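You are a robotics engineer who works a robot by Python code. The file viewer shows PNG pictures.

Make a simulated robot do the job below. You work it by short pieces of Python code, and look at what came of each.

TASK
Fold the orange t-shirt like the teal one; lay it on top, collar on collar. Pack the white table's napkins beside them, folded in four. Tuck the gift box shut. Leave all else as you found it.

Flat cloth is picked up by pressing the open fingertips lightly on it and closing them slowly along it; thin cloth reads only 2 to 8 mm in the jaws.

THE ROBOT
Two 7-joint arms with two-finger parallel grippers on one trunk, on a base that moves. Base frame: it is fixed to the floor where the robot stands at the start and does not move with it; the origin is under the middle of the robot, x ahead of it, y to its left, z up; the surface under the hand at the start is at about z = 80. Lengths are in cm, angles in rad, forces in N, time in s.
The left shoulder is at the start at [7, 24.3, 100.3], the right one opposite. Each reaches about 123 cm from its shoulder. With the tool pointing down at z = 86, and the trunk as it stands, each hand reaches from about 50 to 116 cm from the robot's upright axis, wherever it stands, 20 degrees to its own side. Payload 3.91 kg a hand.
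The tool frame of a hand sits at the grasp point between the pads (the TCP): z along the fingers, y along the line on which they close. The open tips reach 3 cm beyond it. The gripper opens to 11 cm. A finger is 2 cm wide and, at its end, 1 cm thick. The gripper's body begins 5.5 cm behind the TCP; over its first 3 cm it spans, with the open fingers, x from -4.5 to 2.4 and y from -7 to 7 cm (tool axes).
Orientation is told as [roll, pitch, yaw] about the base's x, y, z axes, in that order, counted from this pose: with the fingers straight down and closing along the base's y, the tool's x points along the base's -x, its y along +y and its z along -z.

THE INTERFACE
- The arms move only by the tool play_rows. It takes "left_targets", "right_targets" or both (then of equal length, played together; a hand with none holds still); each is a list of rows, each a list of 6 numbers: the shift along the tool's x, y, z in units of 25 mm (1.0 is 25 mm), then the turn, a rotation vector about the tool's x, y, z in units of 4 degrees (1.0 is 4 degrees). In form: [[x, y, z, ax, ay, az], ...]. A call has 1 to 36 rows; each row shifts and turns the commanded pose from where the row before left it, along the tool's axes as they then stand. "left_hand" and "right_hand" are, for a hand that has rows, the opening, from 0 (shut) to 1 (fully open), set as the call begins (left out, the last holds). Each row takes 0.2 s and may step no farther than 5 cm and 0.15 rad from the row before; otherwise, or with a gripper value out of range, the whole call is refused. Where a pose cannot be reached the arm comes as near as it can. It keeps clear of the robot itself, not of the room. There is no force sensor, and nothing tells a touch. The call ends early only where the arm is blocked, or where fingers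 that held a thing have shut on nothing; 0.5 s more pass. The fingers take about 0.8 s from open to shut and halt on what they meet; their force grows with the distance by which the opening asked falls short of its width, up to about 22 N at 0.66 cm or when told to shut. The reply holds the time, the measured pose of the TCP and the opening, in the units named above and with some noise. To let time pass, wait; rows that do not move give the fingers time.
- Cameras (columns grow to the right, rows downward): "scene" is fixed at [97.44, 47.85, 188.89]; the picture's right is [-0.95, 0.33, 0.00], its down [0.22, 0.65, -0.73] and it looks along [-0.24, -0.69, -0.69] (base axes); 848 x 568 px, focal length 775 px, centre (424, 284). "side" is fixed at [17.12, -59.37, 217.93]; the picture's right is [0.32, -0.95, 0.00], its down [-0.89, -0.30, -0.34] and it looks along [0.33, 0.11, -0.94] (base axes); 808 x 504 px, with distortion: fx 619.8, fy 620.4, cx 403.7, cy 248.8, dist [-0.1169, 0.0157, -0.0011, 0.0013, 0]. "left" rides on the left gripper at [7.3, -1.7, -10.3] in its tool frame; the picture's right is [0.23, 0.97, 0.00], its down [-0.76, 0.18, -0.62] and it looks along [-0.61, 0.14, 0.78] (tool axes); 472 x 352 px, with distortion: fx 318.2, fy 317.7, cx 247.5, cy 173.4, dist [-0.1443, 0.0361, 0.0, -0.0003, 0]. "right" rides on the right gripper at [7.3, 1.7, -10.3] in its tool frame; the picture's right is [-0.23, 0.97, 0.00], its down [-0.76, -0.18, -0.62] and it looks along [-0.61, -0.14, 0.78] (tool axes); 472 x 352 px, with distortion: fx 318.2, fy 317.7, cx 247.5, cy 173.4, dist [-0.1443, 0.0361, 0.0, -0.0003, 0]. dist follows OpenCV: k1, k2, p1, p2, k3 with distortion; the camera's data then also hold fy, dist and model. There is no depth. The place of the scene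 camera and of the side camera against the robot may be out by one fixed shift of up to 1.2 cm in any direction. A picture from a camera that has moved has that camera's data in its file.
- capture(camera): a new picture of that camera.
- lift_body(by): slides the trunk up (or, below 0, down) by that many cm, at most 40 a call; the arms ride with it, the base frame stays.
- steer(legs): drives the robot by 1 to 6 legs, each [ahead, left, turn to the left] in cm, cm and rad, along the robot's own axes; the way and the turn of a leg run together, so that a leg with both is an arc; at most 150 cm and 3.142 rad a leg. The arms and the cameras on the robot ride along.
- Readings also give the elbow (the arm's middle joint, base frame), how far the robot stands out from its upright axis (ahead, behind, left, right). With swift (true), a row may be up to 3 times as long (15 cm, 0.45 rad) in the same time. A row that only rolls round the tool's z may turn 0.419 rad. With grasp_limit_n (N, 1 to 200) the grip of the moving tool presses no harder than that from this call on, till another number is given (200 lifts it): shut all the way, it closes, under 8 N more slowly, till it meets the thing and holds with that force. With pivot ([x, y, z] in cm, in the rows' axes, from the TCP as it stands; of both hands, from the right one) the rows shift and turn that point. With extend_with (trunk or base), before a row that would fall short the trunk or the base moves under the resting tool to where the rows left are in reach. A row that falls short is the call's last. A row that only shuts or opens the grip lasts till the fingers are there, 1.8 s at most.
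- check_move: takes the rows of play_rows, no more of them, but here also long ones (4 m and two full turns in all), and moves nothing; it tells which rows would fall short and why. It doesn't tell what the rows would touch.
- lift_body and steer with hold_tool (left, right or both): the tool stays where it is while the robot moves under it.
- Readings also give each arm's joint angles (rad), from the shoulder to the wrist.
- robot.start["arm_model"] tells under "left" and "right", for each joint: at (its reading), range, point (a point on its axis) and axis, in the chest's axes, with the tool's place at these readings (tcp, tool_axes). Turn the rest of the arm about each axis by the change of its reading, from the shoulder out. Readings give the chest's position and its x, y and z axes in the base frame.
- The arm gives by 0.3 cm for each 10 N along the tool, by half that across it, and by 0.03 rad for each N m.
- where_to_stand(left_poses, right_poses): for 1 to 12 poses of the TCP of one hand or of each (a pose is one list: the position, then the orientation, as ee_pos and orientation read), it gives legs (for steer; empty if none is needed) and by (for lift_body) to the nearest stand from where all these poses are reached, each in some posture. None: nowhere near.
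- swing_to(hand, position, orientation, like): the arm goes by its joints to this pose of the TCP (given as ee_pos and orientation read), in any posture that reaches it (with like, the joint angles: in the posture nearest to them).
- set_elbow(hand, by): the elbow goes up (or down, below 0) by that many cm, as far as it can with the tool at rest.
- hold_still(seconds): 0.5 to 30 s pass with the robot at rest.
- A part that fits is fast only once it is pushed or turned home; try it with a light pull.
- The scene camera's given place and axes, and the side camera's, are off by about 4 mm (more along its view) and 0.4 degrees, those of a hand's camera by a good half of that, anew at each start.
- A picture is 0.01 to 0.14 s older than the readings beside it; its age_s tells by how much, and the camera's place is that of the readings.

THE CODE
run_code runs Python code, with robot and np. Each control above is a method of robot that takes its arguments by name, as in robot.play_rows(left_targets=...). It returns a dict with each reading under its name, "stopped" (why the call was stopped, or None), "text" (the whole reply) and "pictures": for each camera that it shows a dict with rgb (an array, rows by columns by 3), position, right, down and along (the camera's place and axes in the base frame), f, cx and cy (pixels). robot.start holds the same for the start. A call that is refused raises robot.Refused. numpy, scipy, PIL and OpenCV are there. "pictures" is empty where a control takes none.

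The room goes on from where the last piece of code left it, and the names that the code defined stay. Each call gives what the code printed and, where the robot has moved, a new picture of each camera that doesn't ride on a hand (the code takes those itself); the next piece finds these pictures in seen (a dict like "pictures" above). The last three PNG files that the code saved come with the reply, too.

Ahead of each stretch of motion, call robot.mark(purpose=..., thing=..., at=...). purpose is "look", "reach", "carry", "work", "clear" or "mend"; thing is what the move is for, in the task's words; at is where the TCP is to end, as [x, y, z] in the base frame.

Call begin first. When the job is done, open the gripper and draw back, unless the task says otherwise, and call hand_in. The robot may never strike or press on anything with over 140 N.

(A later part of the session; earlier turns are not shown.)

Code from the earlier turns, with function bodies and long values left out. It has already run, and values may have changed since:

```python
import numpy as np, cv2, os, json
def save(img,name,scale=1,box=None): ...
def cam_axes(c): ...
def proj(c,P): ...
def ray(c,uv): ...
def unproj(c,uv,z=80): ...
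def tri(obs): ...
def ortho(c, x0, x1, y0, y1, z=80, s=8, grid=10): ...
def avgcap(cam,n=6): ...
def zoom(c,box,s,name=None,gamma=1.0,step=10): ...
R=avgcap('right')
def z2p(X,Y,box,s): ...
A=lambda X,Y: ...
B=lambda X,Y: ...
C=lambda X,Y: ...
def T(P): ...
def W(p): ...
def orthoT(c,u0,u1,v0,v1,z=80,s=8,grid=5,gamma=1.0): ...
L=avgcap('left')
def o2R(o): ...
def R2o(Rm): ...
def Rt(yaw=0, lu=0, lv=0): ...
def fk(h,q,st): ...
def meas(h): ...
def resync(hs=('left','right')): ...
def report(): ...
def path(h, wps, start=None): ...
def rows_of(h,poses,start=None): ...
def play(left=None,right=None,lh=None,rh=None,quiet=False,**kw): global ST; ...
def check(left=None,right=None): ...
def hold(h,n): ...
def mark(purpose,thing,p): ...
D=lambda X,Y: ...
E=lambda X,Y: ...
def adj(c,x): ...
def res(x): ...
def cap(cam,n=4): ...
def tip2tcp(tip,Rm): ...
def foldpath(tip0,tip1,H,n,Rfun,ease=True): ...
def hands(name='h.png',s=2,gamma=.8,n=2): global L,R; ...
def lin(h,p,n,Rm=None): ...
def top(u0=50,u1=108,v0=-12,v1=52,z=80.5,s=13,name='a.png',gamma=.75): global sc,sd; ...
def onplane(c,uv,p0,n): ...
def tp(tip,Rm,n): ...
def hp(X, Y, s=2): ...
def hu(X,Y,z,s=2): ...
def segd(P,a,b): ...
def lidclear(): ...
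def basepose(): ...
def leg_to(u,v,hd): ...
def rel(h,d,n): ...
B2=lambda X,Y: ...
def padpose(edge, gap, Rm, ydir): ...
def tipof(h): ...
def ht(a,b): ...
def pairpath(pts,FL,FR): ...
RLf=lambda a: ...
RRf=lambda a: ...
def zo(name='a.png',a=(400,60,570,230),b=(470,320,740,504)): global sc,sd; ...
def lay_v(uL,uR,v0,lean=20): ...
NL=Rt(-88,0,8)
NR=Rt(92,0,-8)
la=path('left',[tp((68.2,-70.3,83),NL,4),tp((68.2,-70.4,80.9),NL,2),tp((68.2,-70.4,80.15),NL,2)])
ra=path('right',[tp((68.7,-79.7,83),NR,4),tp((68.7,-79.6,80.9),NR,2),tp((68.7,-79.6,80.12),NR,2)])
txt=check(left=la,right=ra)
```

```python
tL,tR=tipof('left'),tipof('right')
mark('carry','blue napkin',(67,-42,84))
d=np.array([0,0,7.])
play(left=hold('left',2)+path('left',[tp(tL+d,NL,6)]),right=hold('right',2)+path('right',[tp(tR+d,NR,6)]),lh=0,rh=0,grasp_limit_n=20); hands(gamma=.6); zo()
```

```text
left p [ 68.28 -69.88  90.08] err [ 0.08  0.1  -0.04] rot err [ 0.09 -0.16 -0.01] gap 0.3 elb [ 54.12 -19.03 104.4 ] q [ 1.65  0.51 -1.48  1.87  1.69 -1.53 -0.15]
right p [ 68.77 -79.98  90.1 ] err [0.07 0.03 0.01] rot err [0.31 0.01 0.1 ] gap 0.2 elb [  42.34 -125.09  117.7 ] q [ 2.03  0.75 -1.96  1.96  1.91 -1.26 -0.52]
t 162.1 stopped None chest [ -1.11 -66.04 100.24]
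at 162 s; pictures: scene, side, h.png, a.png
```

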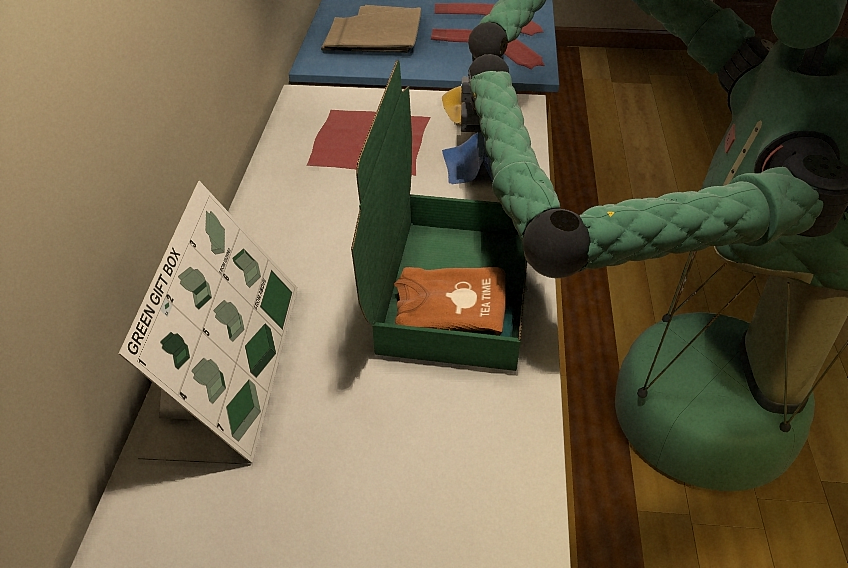

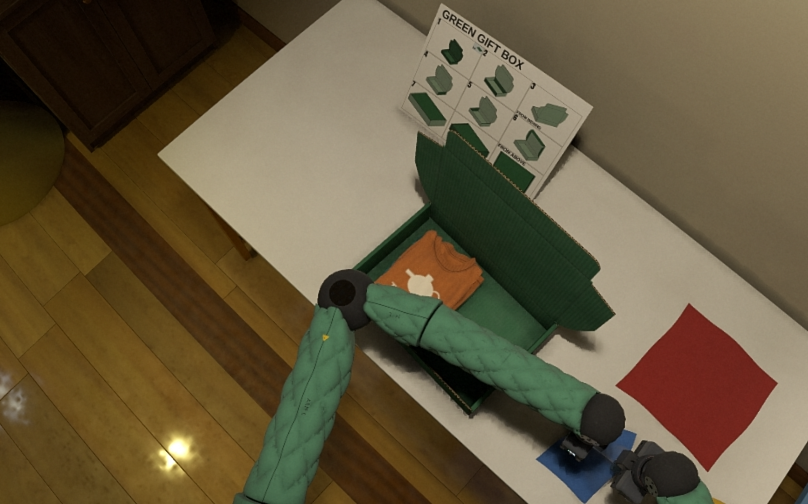

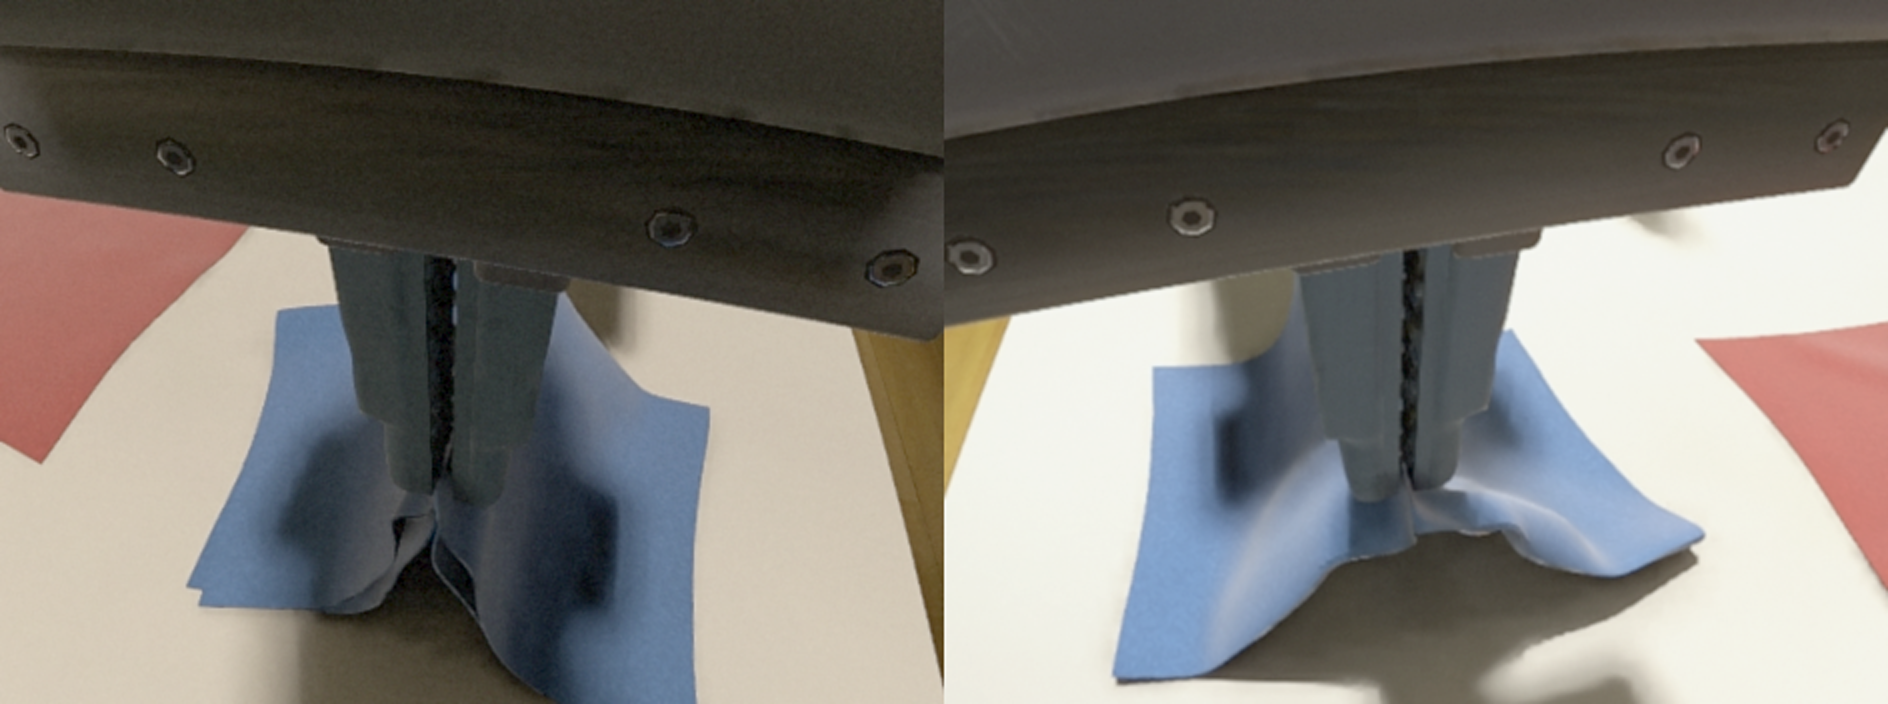

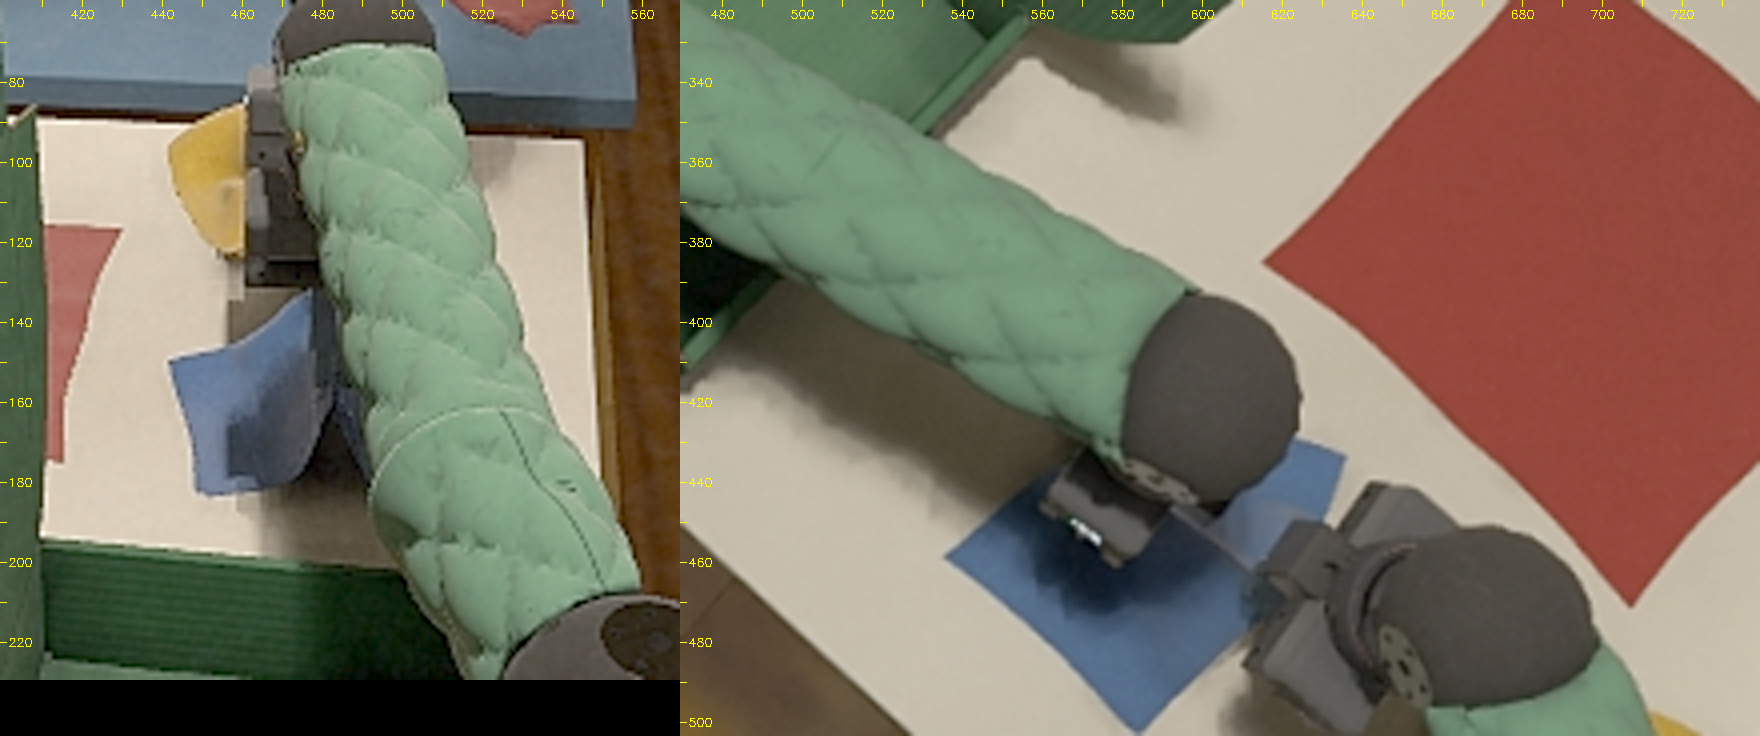

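```python
def pair2(pts,w,side=8):
    # pts: (centre, yaw, lean_u, n); w: half spacing
    La=[];Ra=[]
    for c,yw,a,n in pts:
        hv=np.array([-np.sin(np.radians(yw)),np.cos(np.radians(yw)),0])*w
        La.append(tp(np.array(c)+hv,Rt(-90+yw,a,side),n)); Ra.append(tp(np.array(c)-hv,Rt(90+yw,a,-side),n))
    return path('left',La),path('right',Ra)
wN=np.linalg.norm((tL-tR)[:2])/2; print(wN)
la,ra=pair2([((69,-73.5,98),2,0,5),((71,-62,104),0,-3,5),((74.5,-47,104),-3,-8,6),((77,-41.9,99),-3.8,-10,4),((77.5,-41.8,95.5),-3.8,-10,3)],wN)
txt=check(left=la,right=ra); print(txt)
if txt.startswith('every'):
    play(left=la,right=ra); lidclear(); hands(gamma=.6)
```

```text
4.606788469204978
every row is in reach
left p [ 77.37 -36.75  98.29] err [ 0.08  0.04 -0.14] rot err [-0.24 -0.13 -0.11] gap 0.3 elb [ 39.09   0.22 104.9 ] q [ 1.68  0.96 -1.39  1.81  1.65 -1.59 -0.77]
right p [ 76.72 -46.77  98.36] err [ 0.05  0.05 -0.07] rot err [-0.31 -0.15  0.08] gap 0.2 elb [ 52.5  -95.06 125.5 ] q [ 2.07  0.15 -1.9   1.52  1.95 -1.19 -0.24]
t 167.8 stopped None chest [ -1.11 -65.58 100.4 ]
left wrist [ 74.04 -34.04 116.8 ] forearm axis to lid 12.8
right wrist [ 73.39 -49.3  116.89] forearm axis to lid 12.4
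at 168 s; pictures: scene, side, h.png
```

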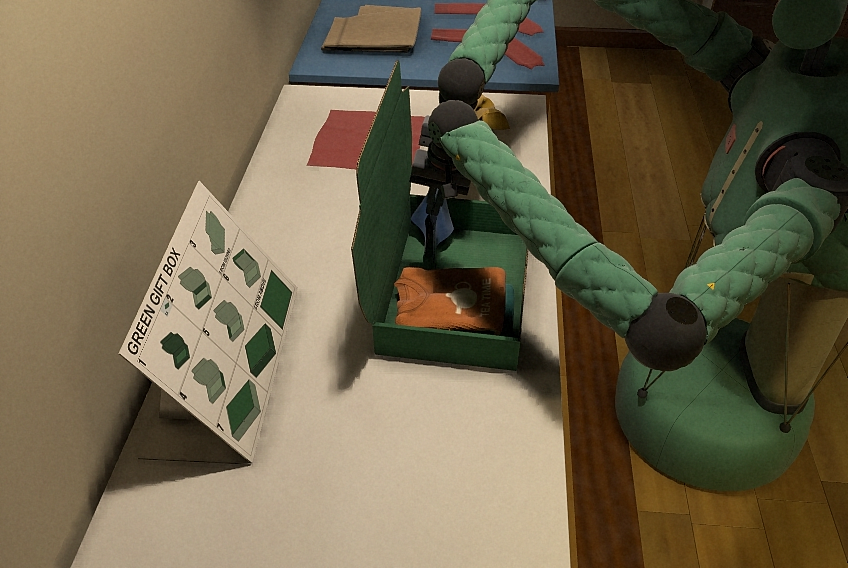

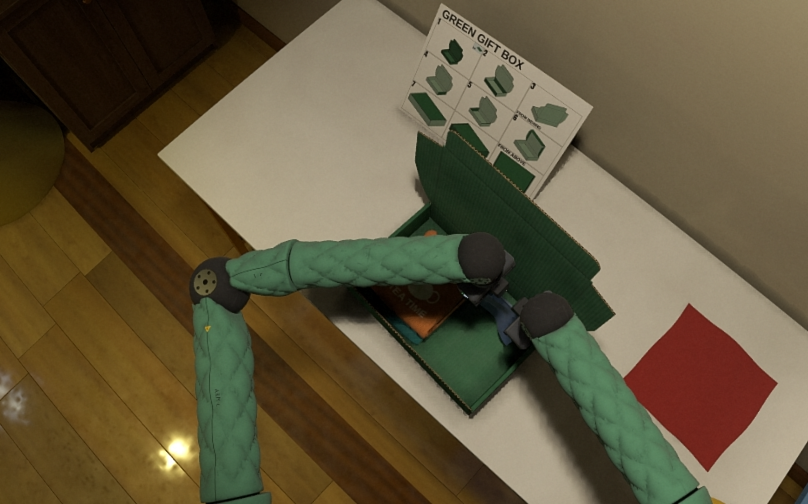

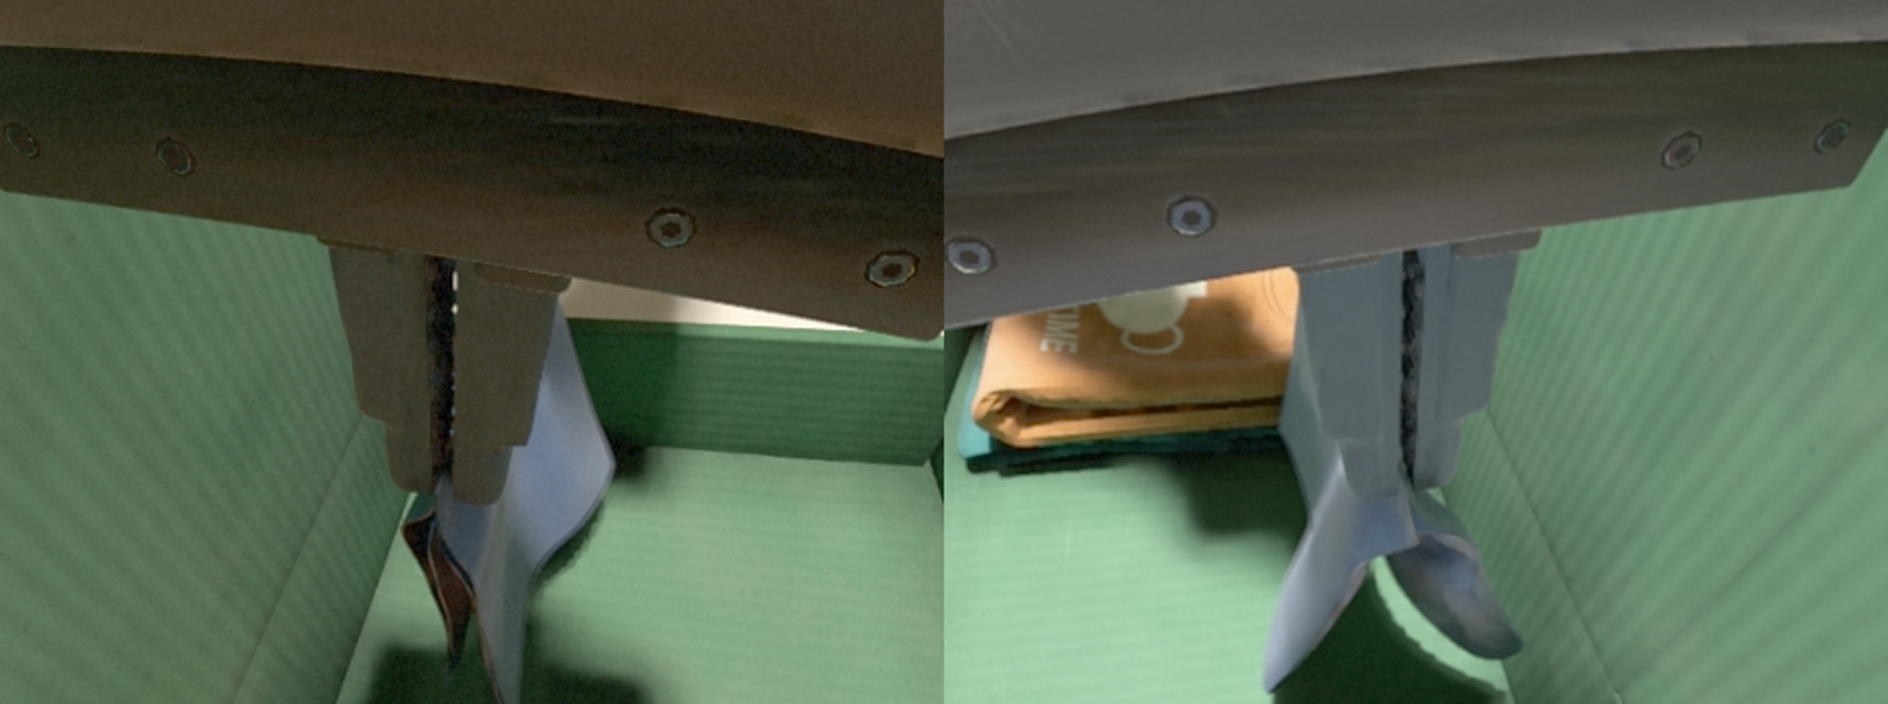

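```python
la,ra=pair2([((76.5,-41.7,93.6),-3.8,-36,5)],wN)
txt=check(left=la,right=ra); print(txt)
if txt.startswith('every'):
    play(left=la,right=ra); hands(gamma=.6); zo(a=(370,130,540,300),b=(420,230,620,420))
```

```text
every row is in reach
left p [ 75.11 -36.67  95.9 ] err [ 0.06  0.04 -0.1 ] rot err [-0.18 -0.15 -0.03] gap 0.3 elb [ 33.33   4.55 102.2 ] q [ 1.6   1.1  -1.38  2.07  1.23 -1.29 -0.62]
right p [ 74.46 -46.65  95.99] err [ 0.02  0.04 -0.01] rot err [-0.2  -0.17  0.12] gap 0.2 elb [ 49.03 -93.65 131.5 ] q [ 2.21  0.12 -2.06  1.77  1.44 -0.95  0.23]
t 169.8 stopped None chest [ -1.27 -65.49 100.46]
at 170 s; pictures: scene, side, h.png, a.png
```

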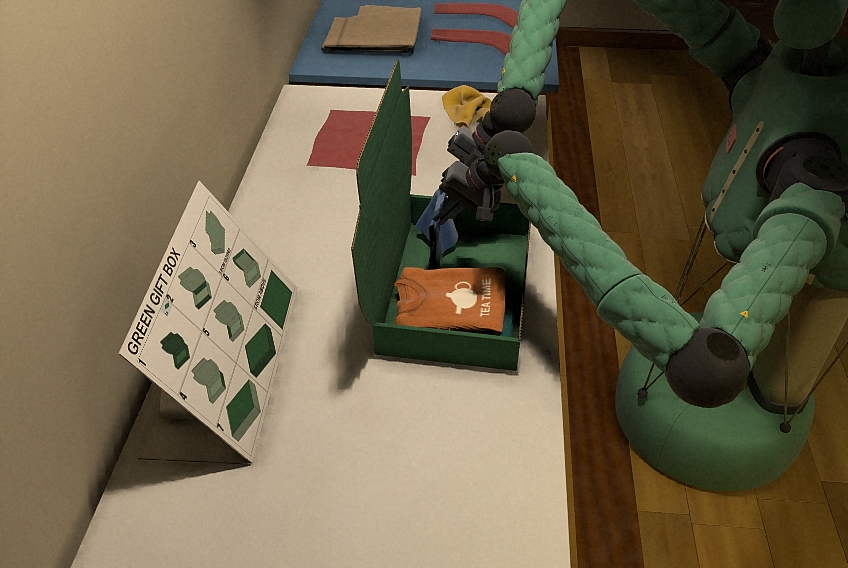

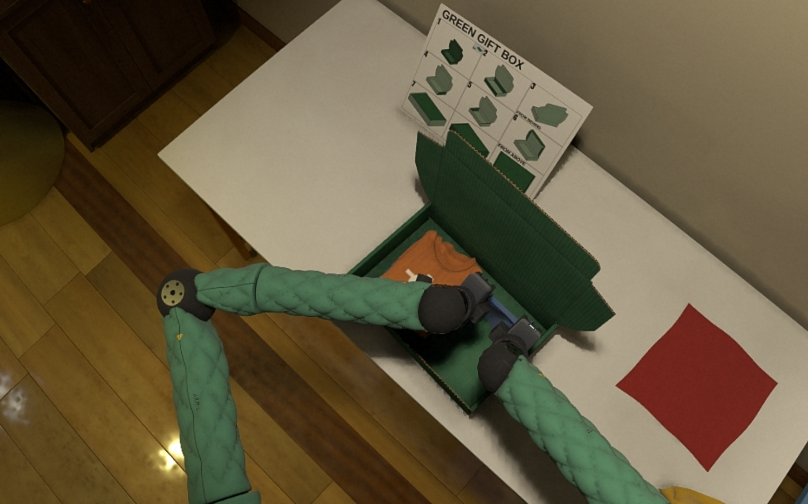

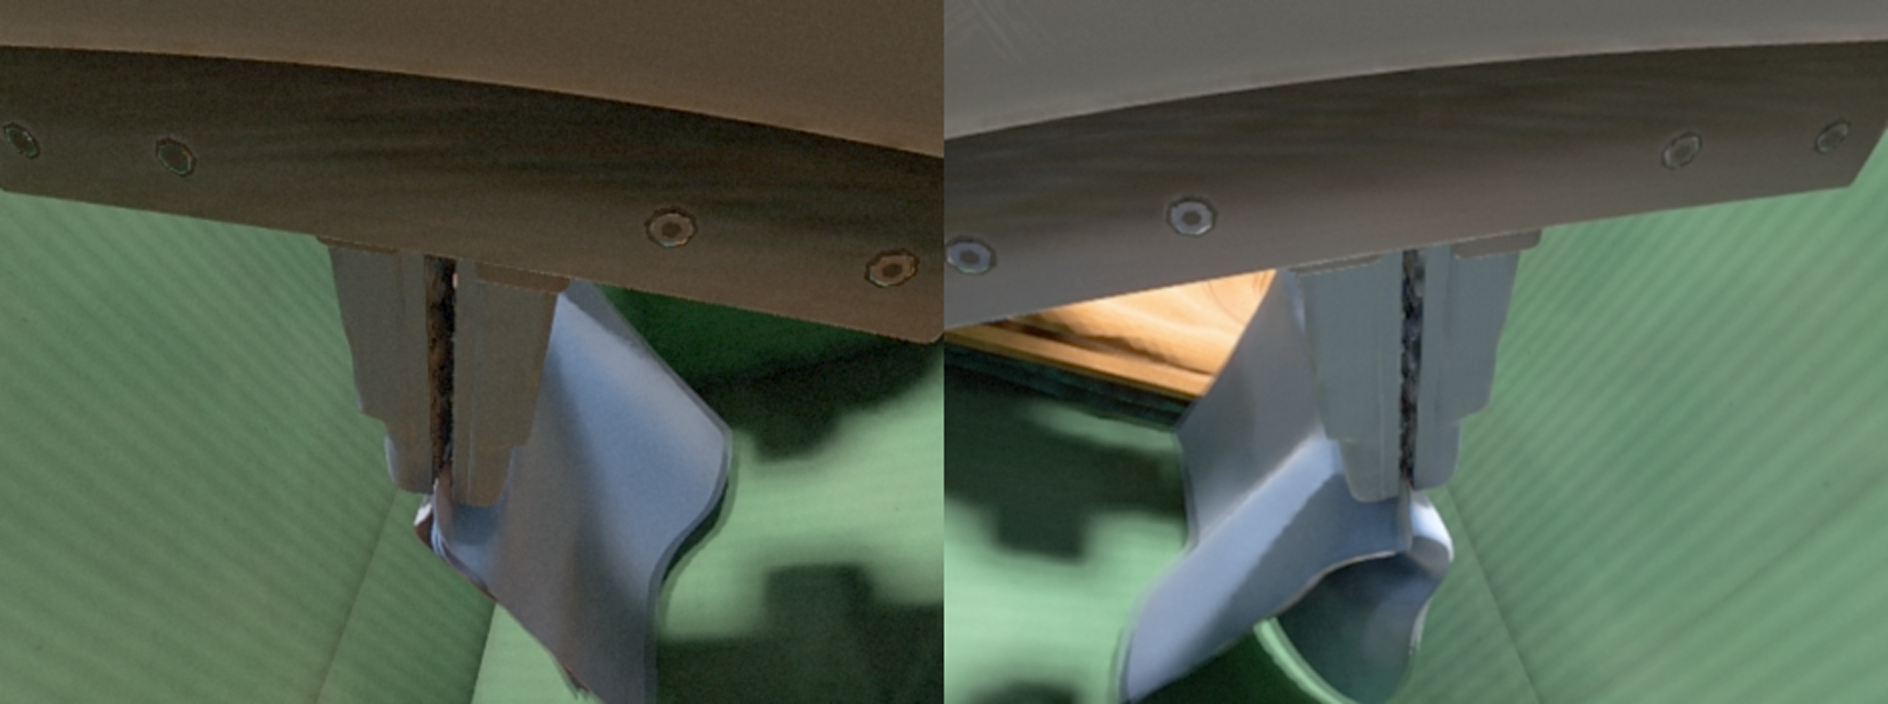

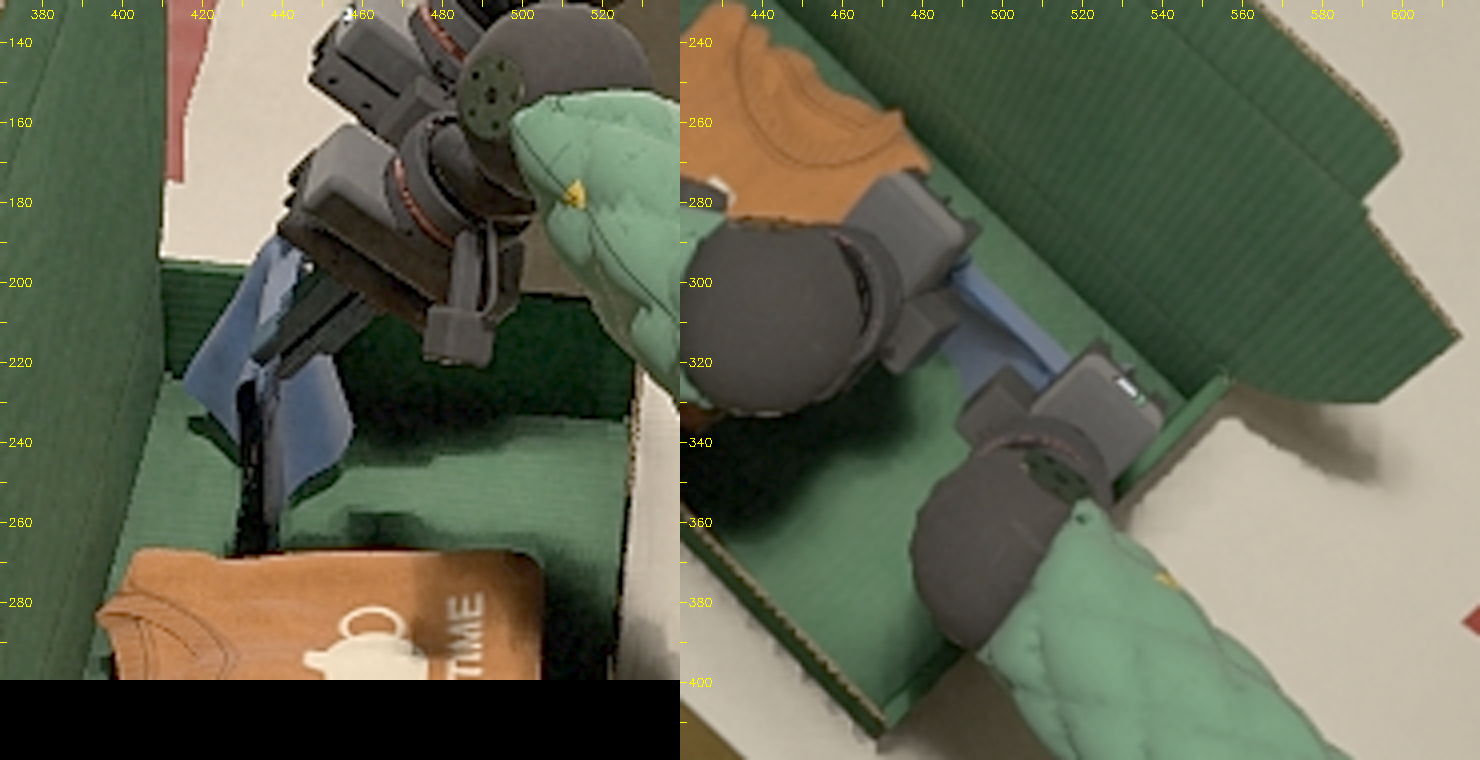

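```python
la,ra=pair2([((75.3,-41.6,92.5),-3.8,-36,3),((70,-41.3,91),-3.8,-32,5)],wN)
txt=check(left=la,right=ra); print(txt)
if txt.startswith('every'):
    play(left=la,right=ra); hands(gamma=.6); zo(a=(370,130,540,300),b=(420,230,620,420))
```

```text
every row is in reach
left p [ 68.83 -36.23  93.36] err [ 0.1   0.08 -0.16] rot err [-0.35 -0.    0.14] gap 0.3 elb [ 29.84   6.5  101.7 ] q [ 1.59  1.17 -1.39  2.19  1.28 -1.32 -0.58]
right p [ 68.15 -46.26  93.49] err [ 0.04  0.03 -0.03] rot err [-0.09  0.14  0.06] gap 0.2 elb [ 48.73 -93.46 131.8 ] q [ 2.22  0.11 -2.05  1.88  1.47 -0.96  0.31]
t 172.4 stopped None chest [ -1.31 -65.52 100.35]
at 173 s; pictures: scene, side, h.png, a.png
```

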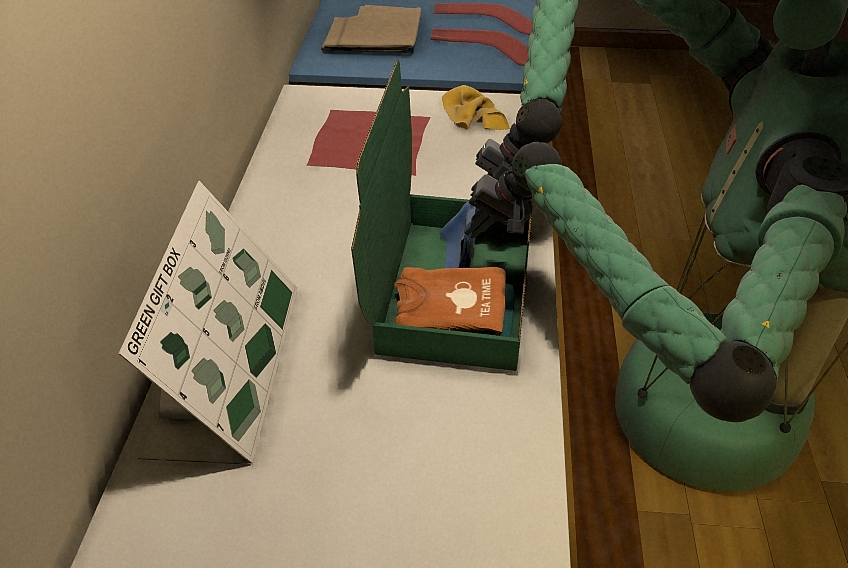

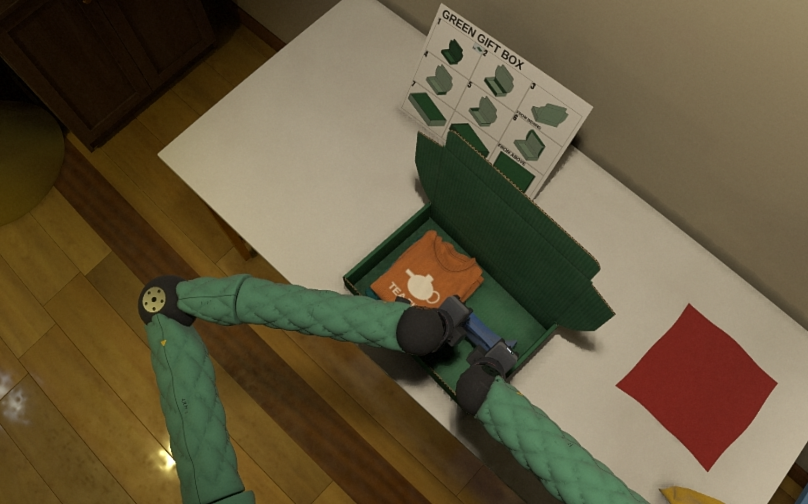

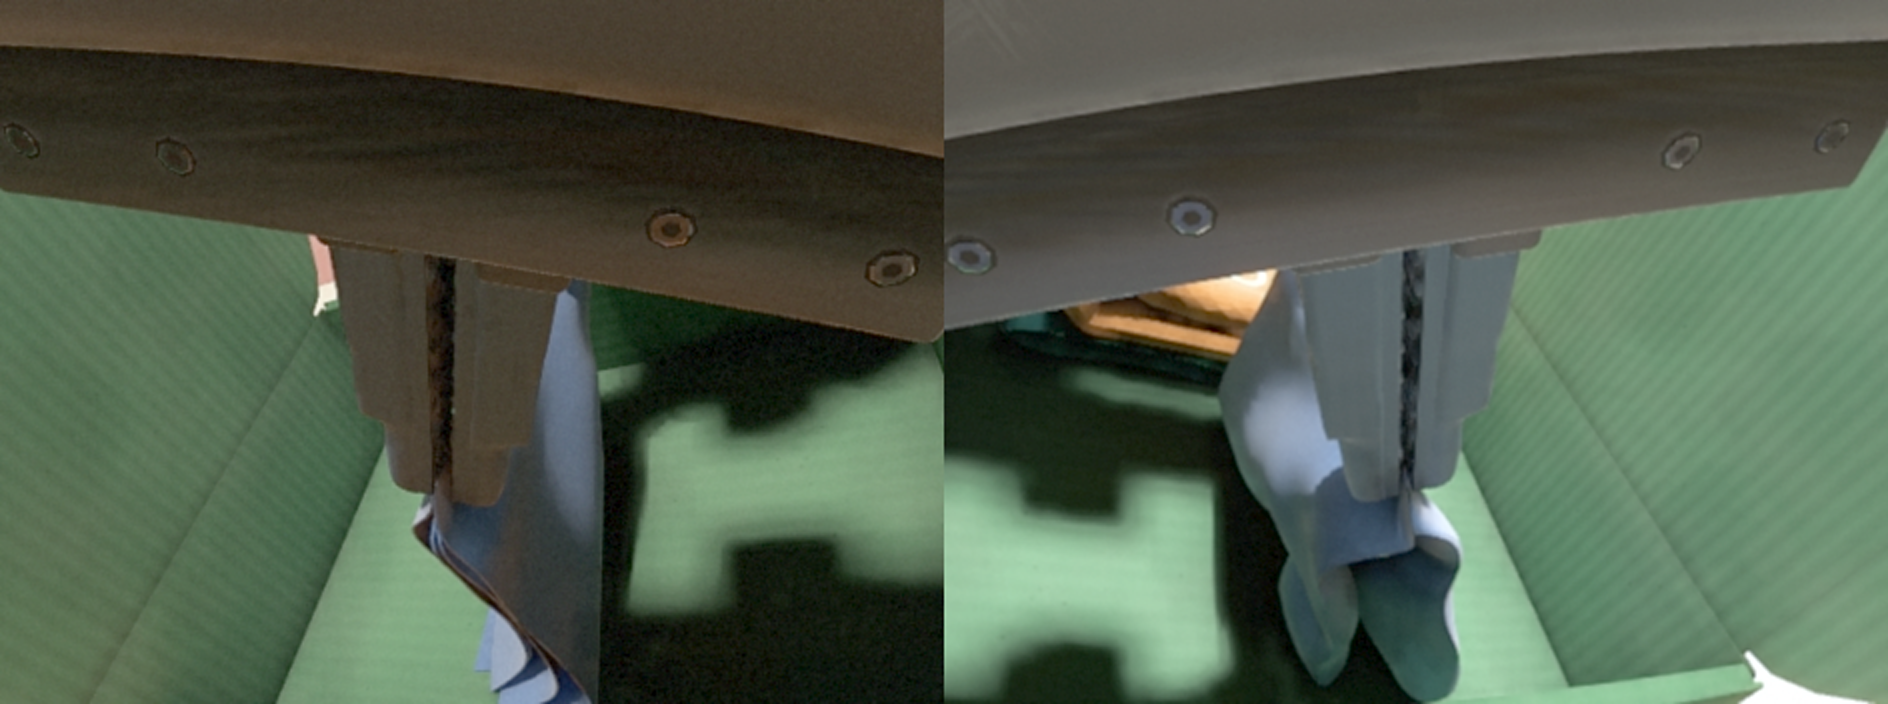

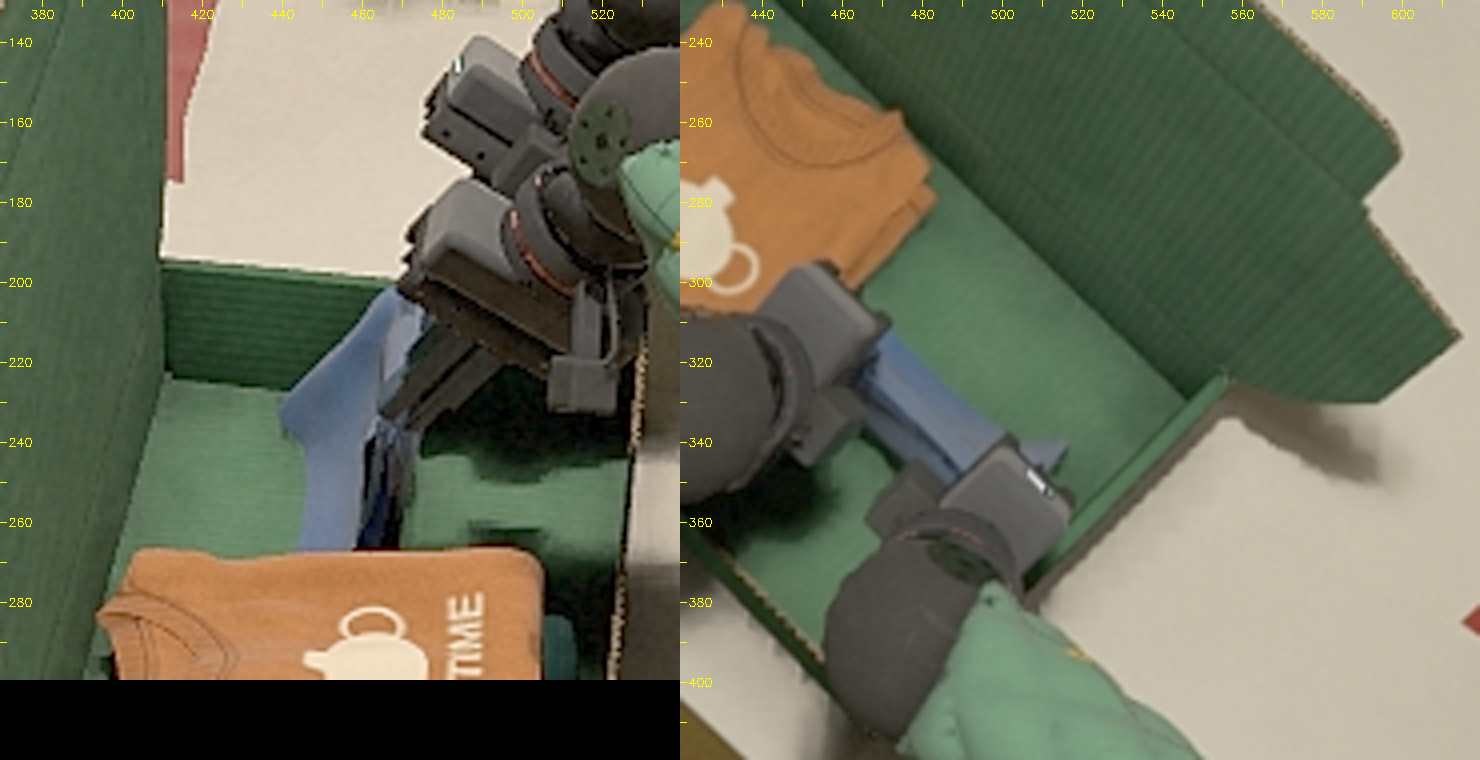

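```python
la,ra=pair2([((67.3,-41.2,87.3),-3.8,-19,4),((64.7,-41.1,83.6),-3.8,-8,4),((63.1,-41.0,81.3),-3.8,-2,3)],wN)
txt=check(left=la,right=ra); print(txt)
if txt.startswith('every'):
    play(left=la,right=ra); hands(gamma=.6); zo(a=(370,130,540,300),b=(420,230,620,420))
```

```text
every row is in reach
left p [ 63.39 -35.94  84.09] err [ 0.09  0.05 -0.18] rot err [-0.03  0.36 -0.16] gap 0.26 elb [31.28  5.72 99.9 ] q [ 1.53  1.14 -1.46  2.12  1.64 -1.51 -0.65]
right p [ 62.8  -45.95  84.23] err [ 0.11  0.06 -0.04] rot err [-0.32  0.01  0.32] gap 0.2 elb [ 54.42 -95.19 121.4 ] q [ 2.    0.15 -1.96  1.81  1.89 -1.04  0.01]
t 175.5 stopped None chest [ -1.22 -65.53 100.42]
at 175 s; pictures: scene, side, h.png, a.png
```

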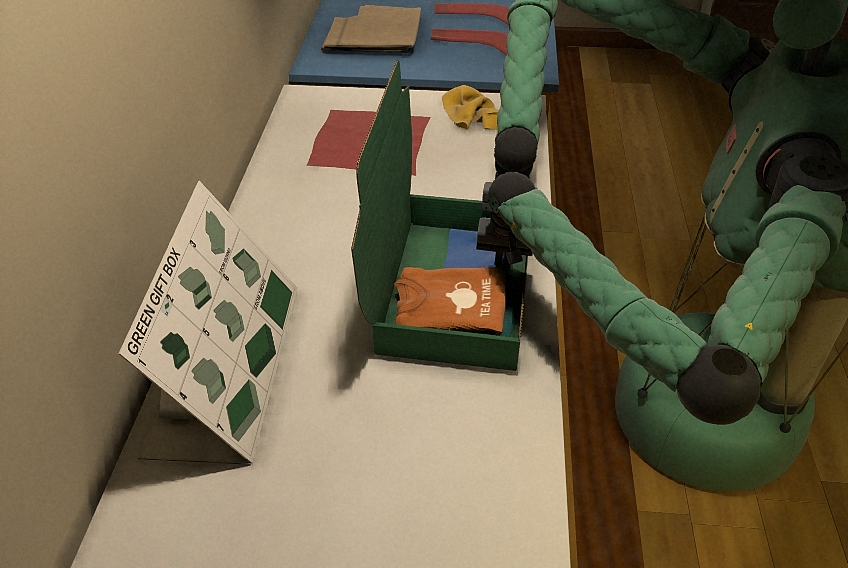

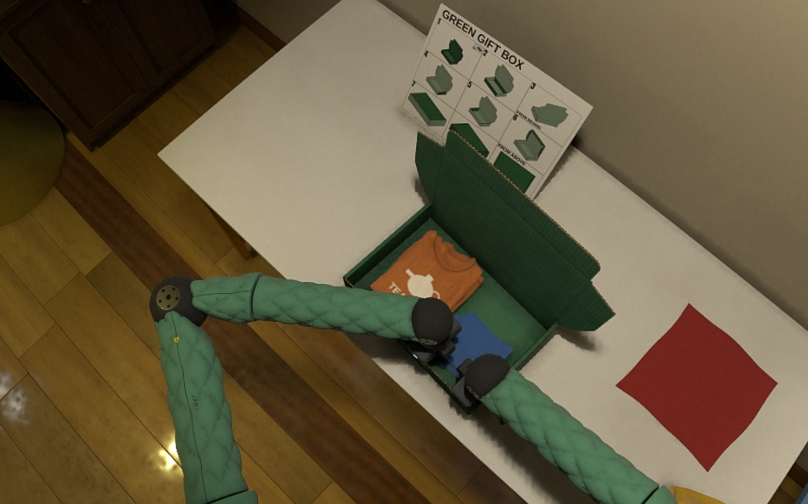

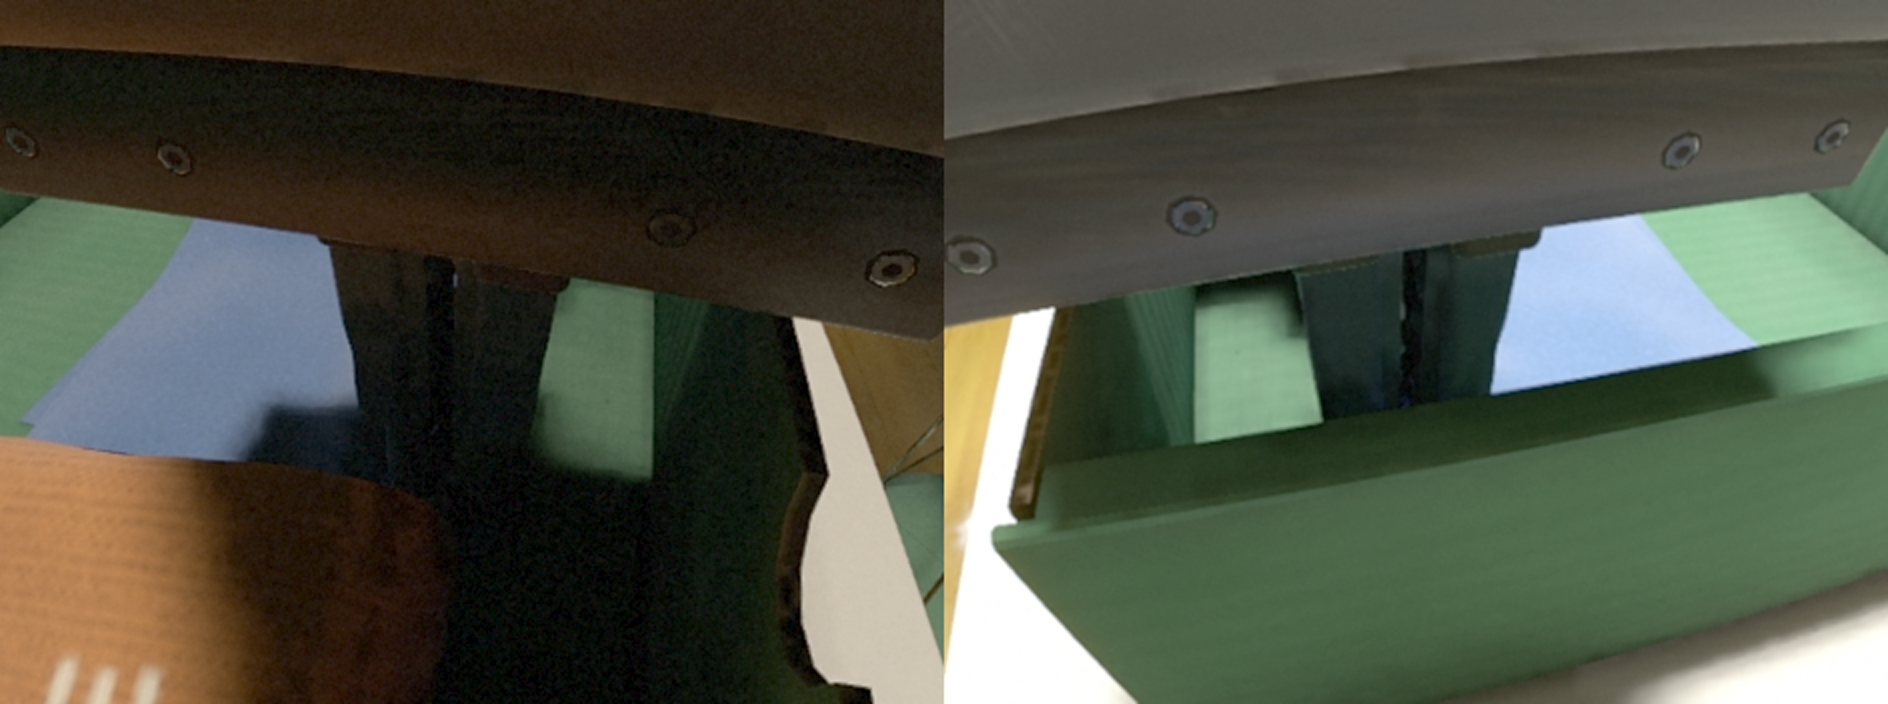

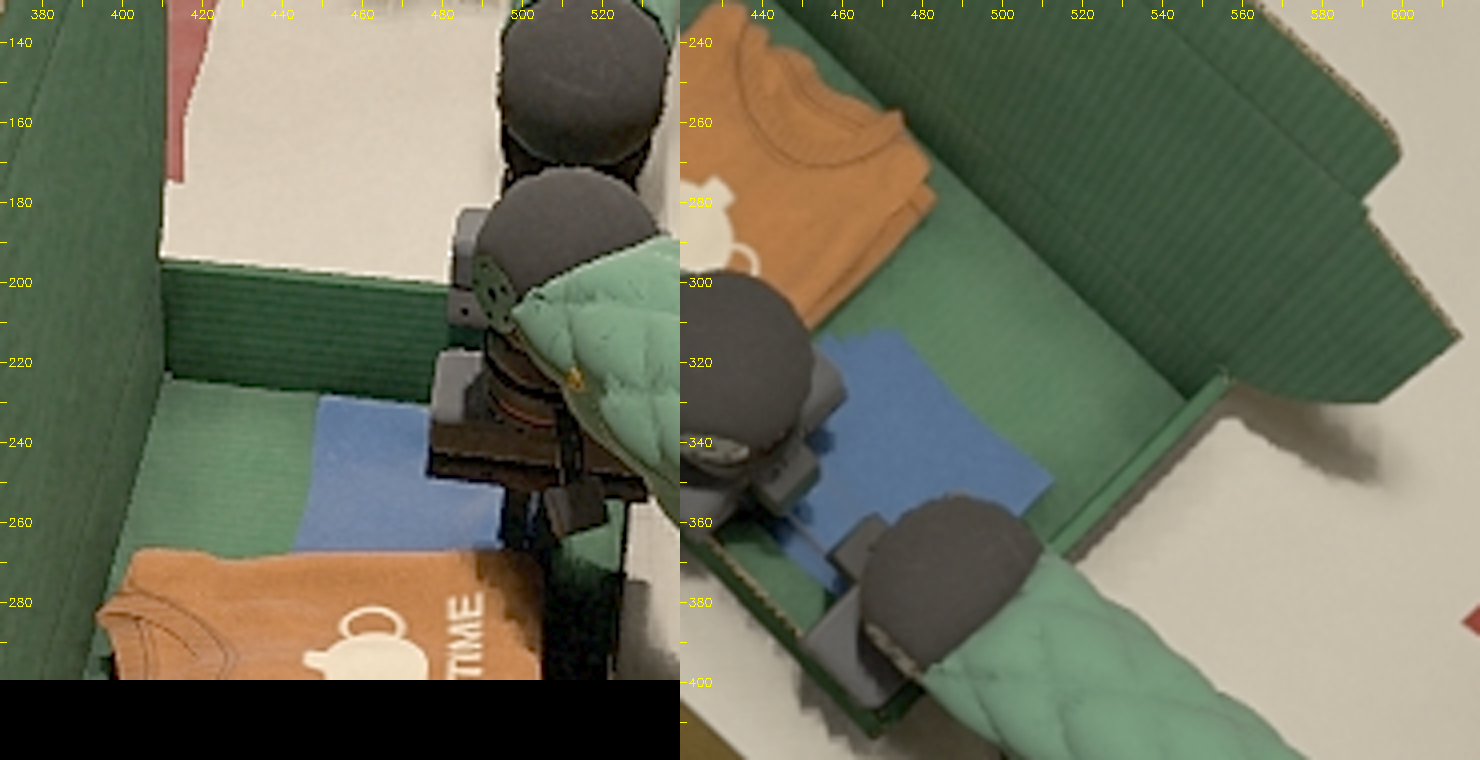

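```python
la,ra=pair2([((62.9,-41.0,81.4),-3.8,-2,3),((62.6,-41.0,83.5),-3.8,-1,2),((63.5,-41.2,90),-3.8,0,3),((67,-44,95),-3,0,3)],wN)
mark('clear','blue napkin',(67,-44,98))
play(left=la,right=ra,lh=1.6,rh=1.6,grasp_limit_n=200); hands(gamma=.6); zo(a=(370,130,540,300),b=(420,230,620,420))
```

```text
left p [ 67.39 -38.95  97.77] err [ 0.15  0.03 -0.2 ] rot err [-0.21 -0.08  0.04] gap 1.58 elb [ 36.79   1.93 105.1 ] q [ 1.7   1.01 -1.39  1.97  1.82 -1.68 -0.62]
right p [ 66.76 -49.02  97.86] err [ 0.   -0.01 -0.11] rot err [-0.38 -0.11 -0.08] gap 1.58 elb [ 51.78 -99.33 125.7 ] q [ 2.08  0.23 -1.85  1.71  2.07 -1.24 -0.17]
t 179.1 stopped None chest [ -1.18 -65.59 100.39]
at 179 s; pictures: scene, side, h.png, a.png
```

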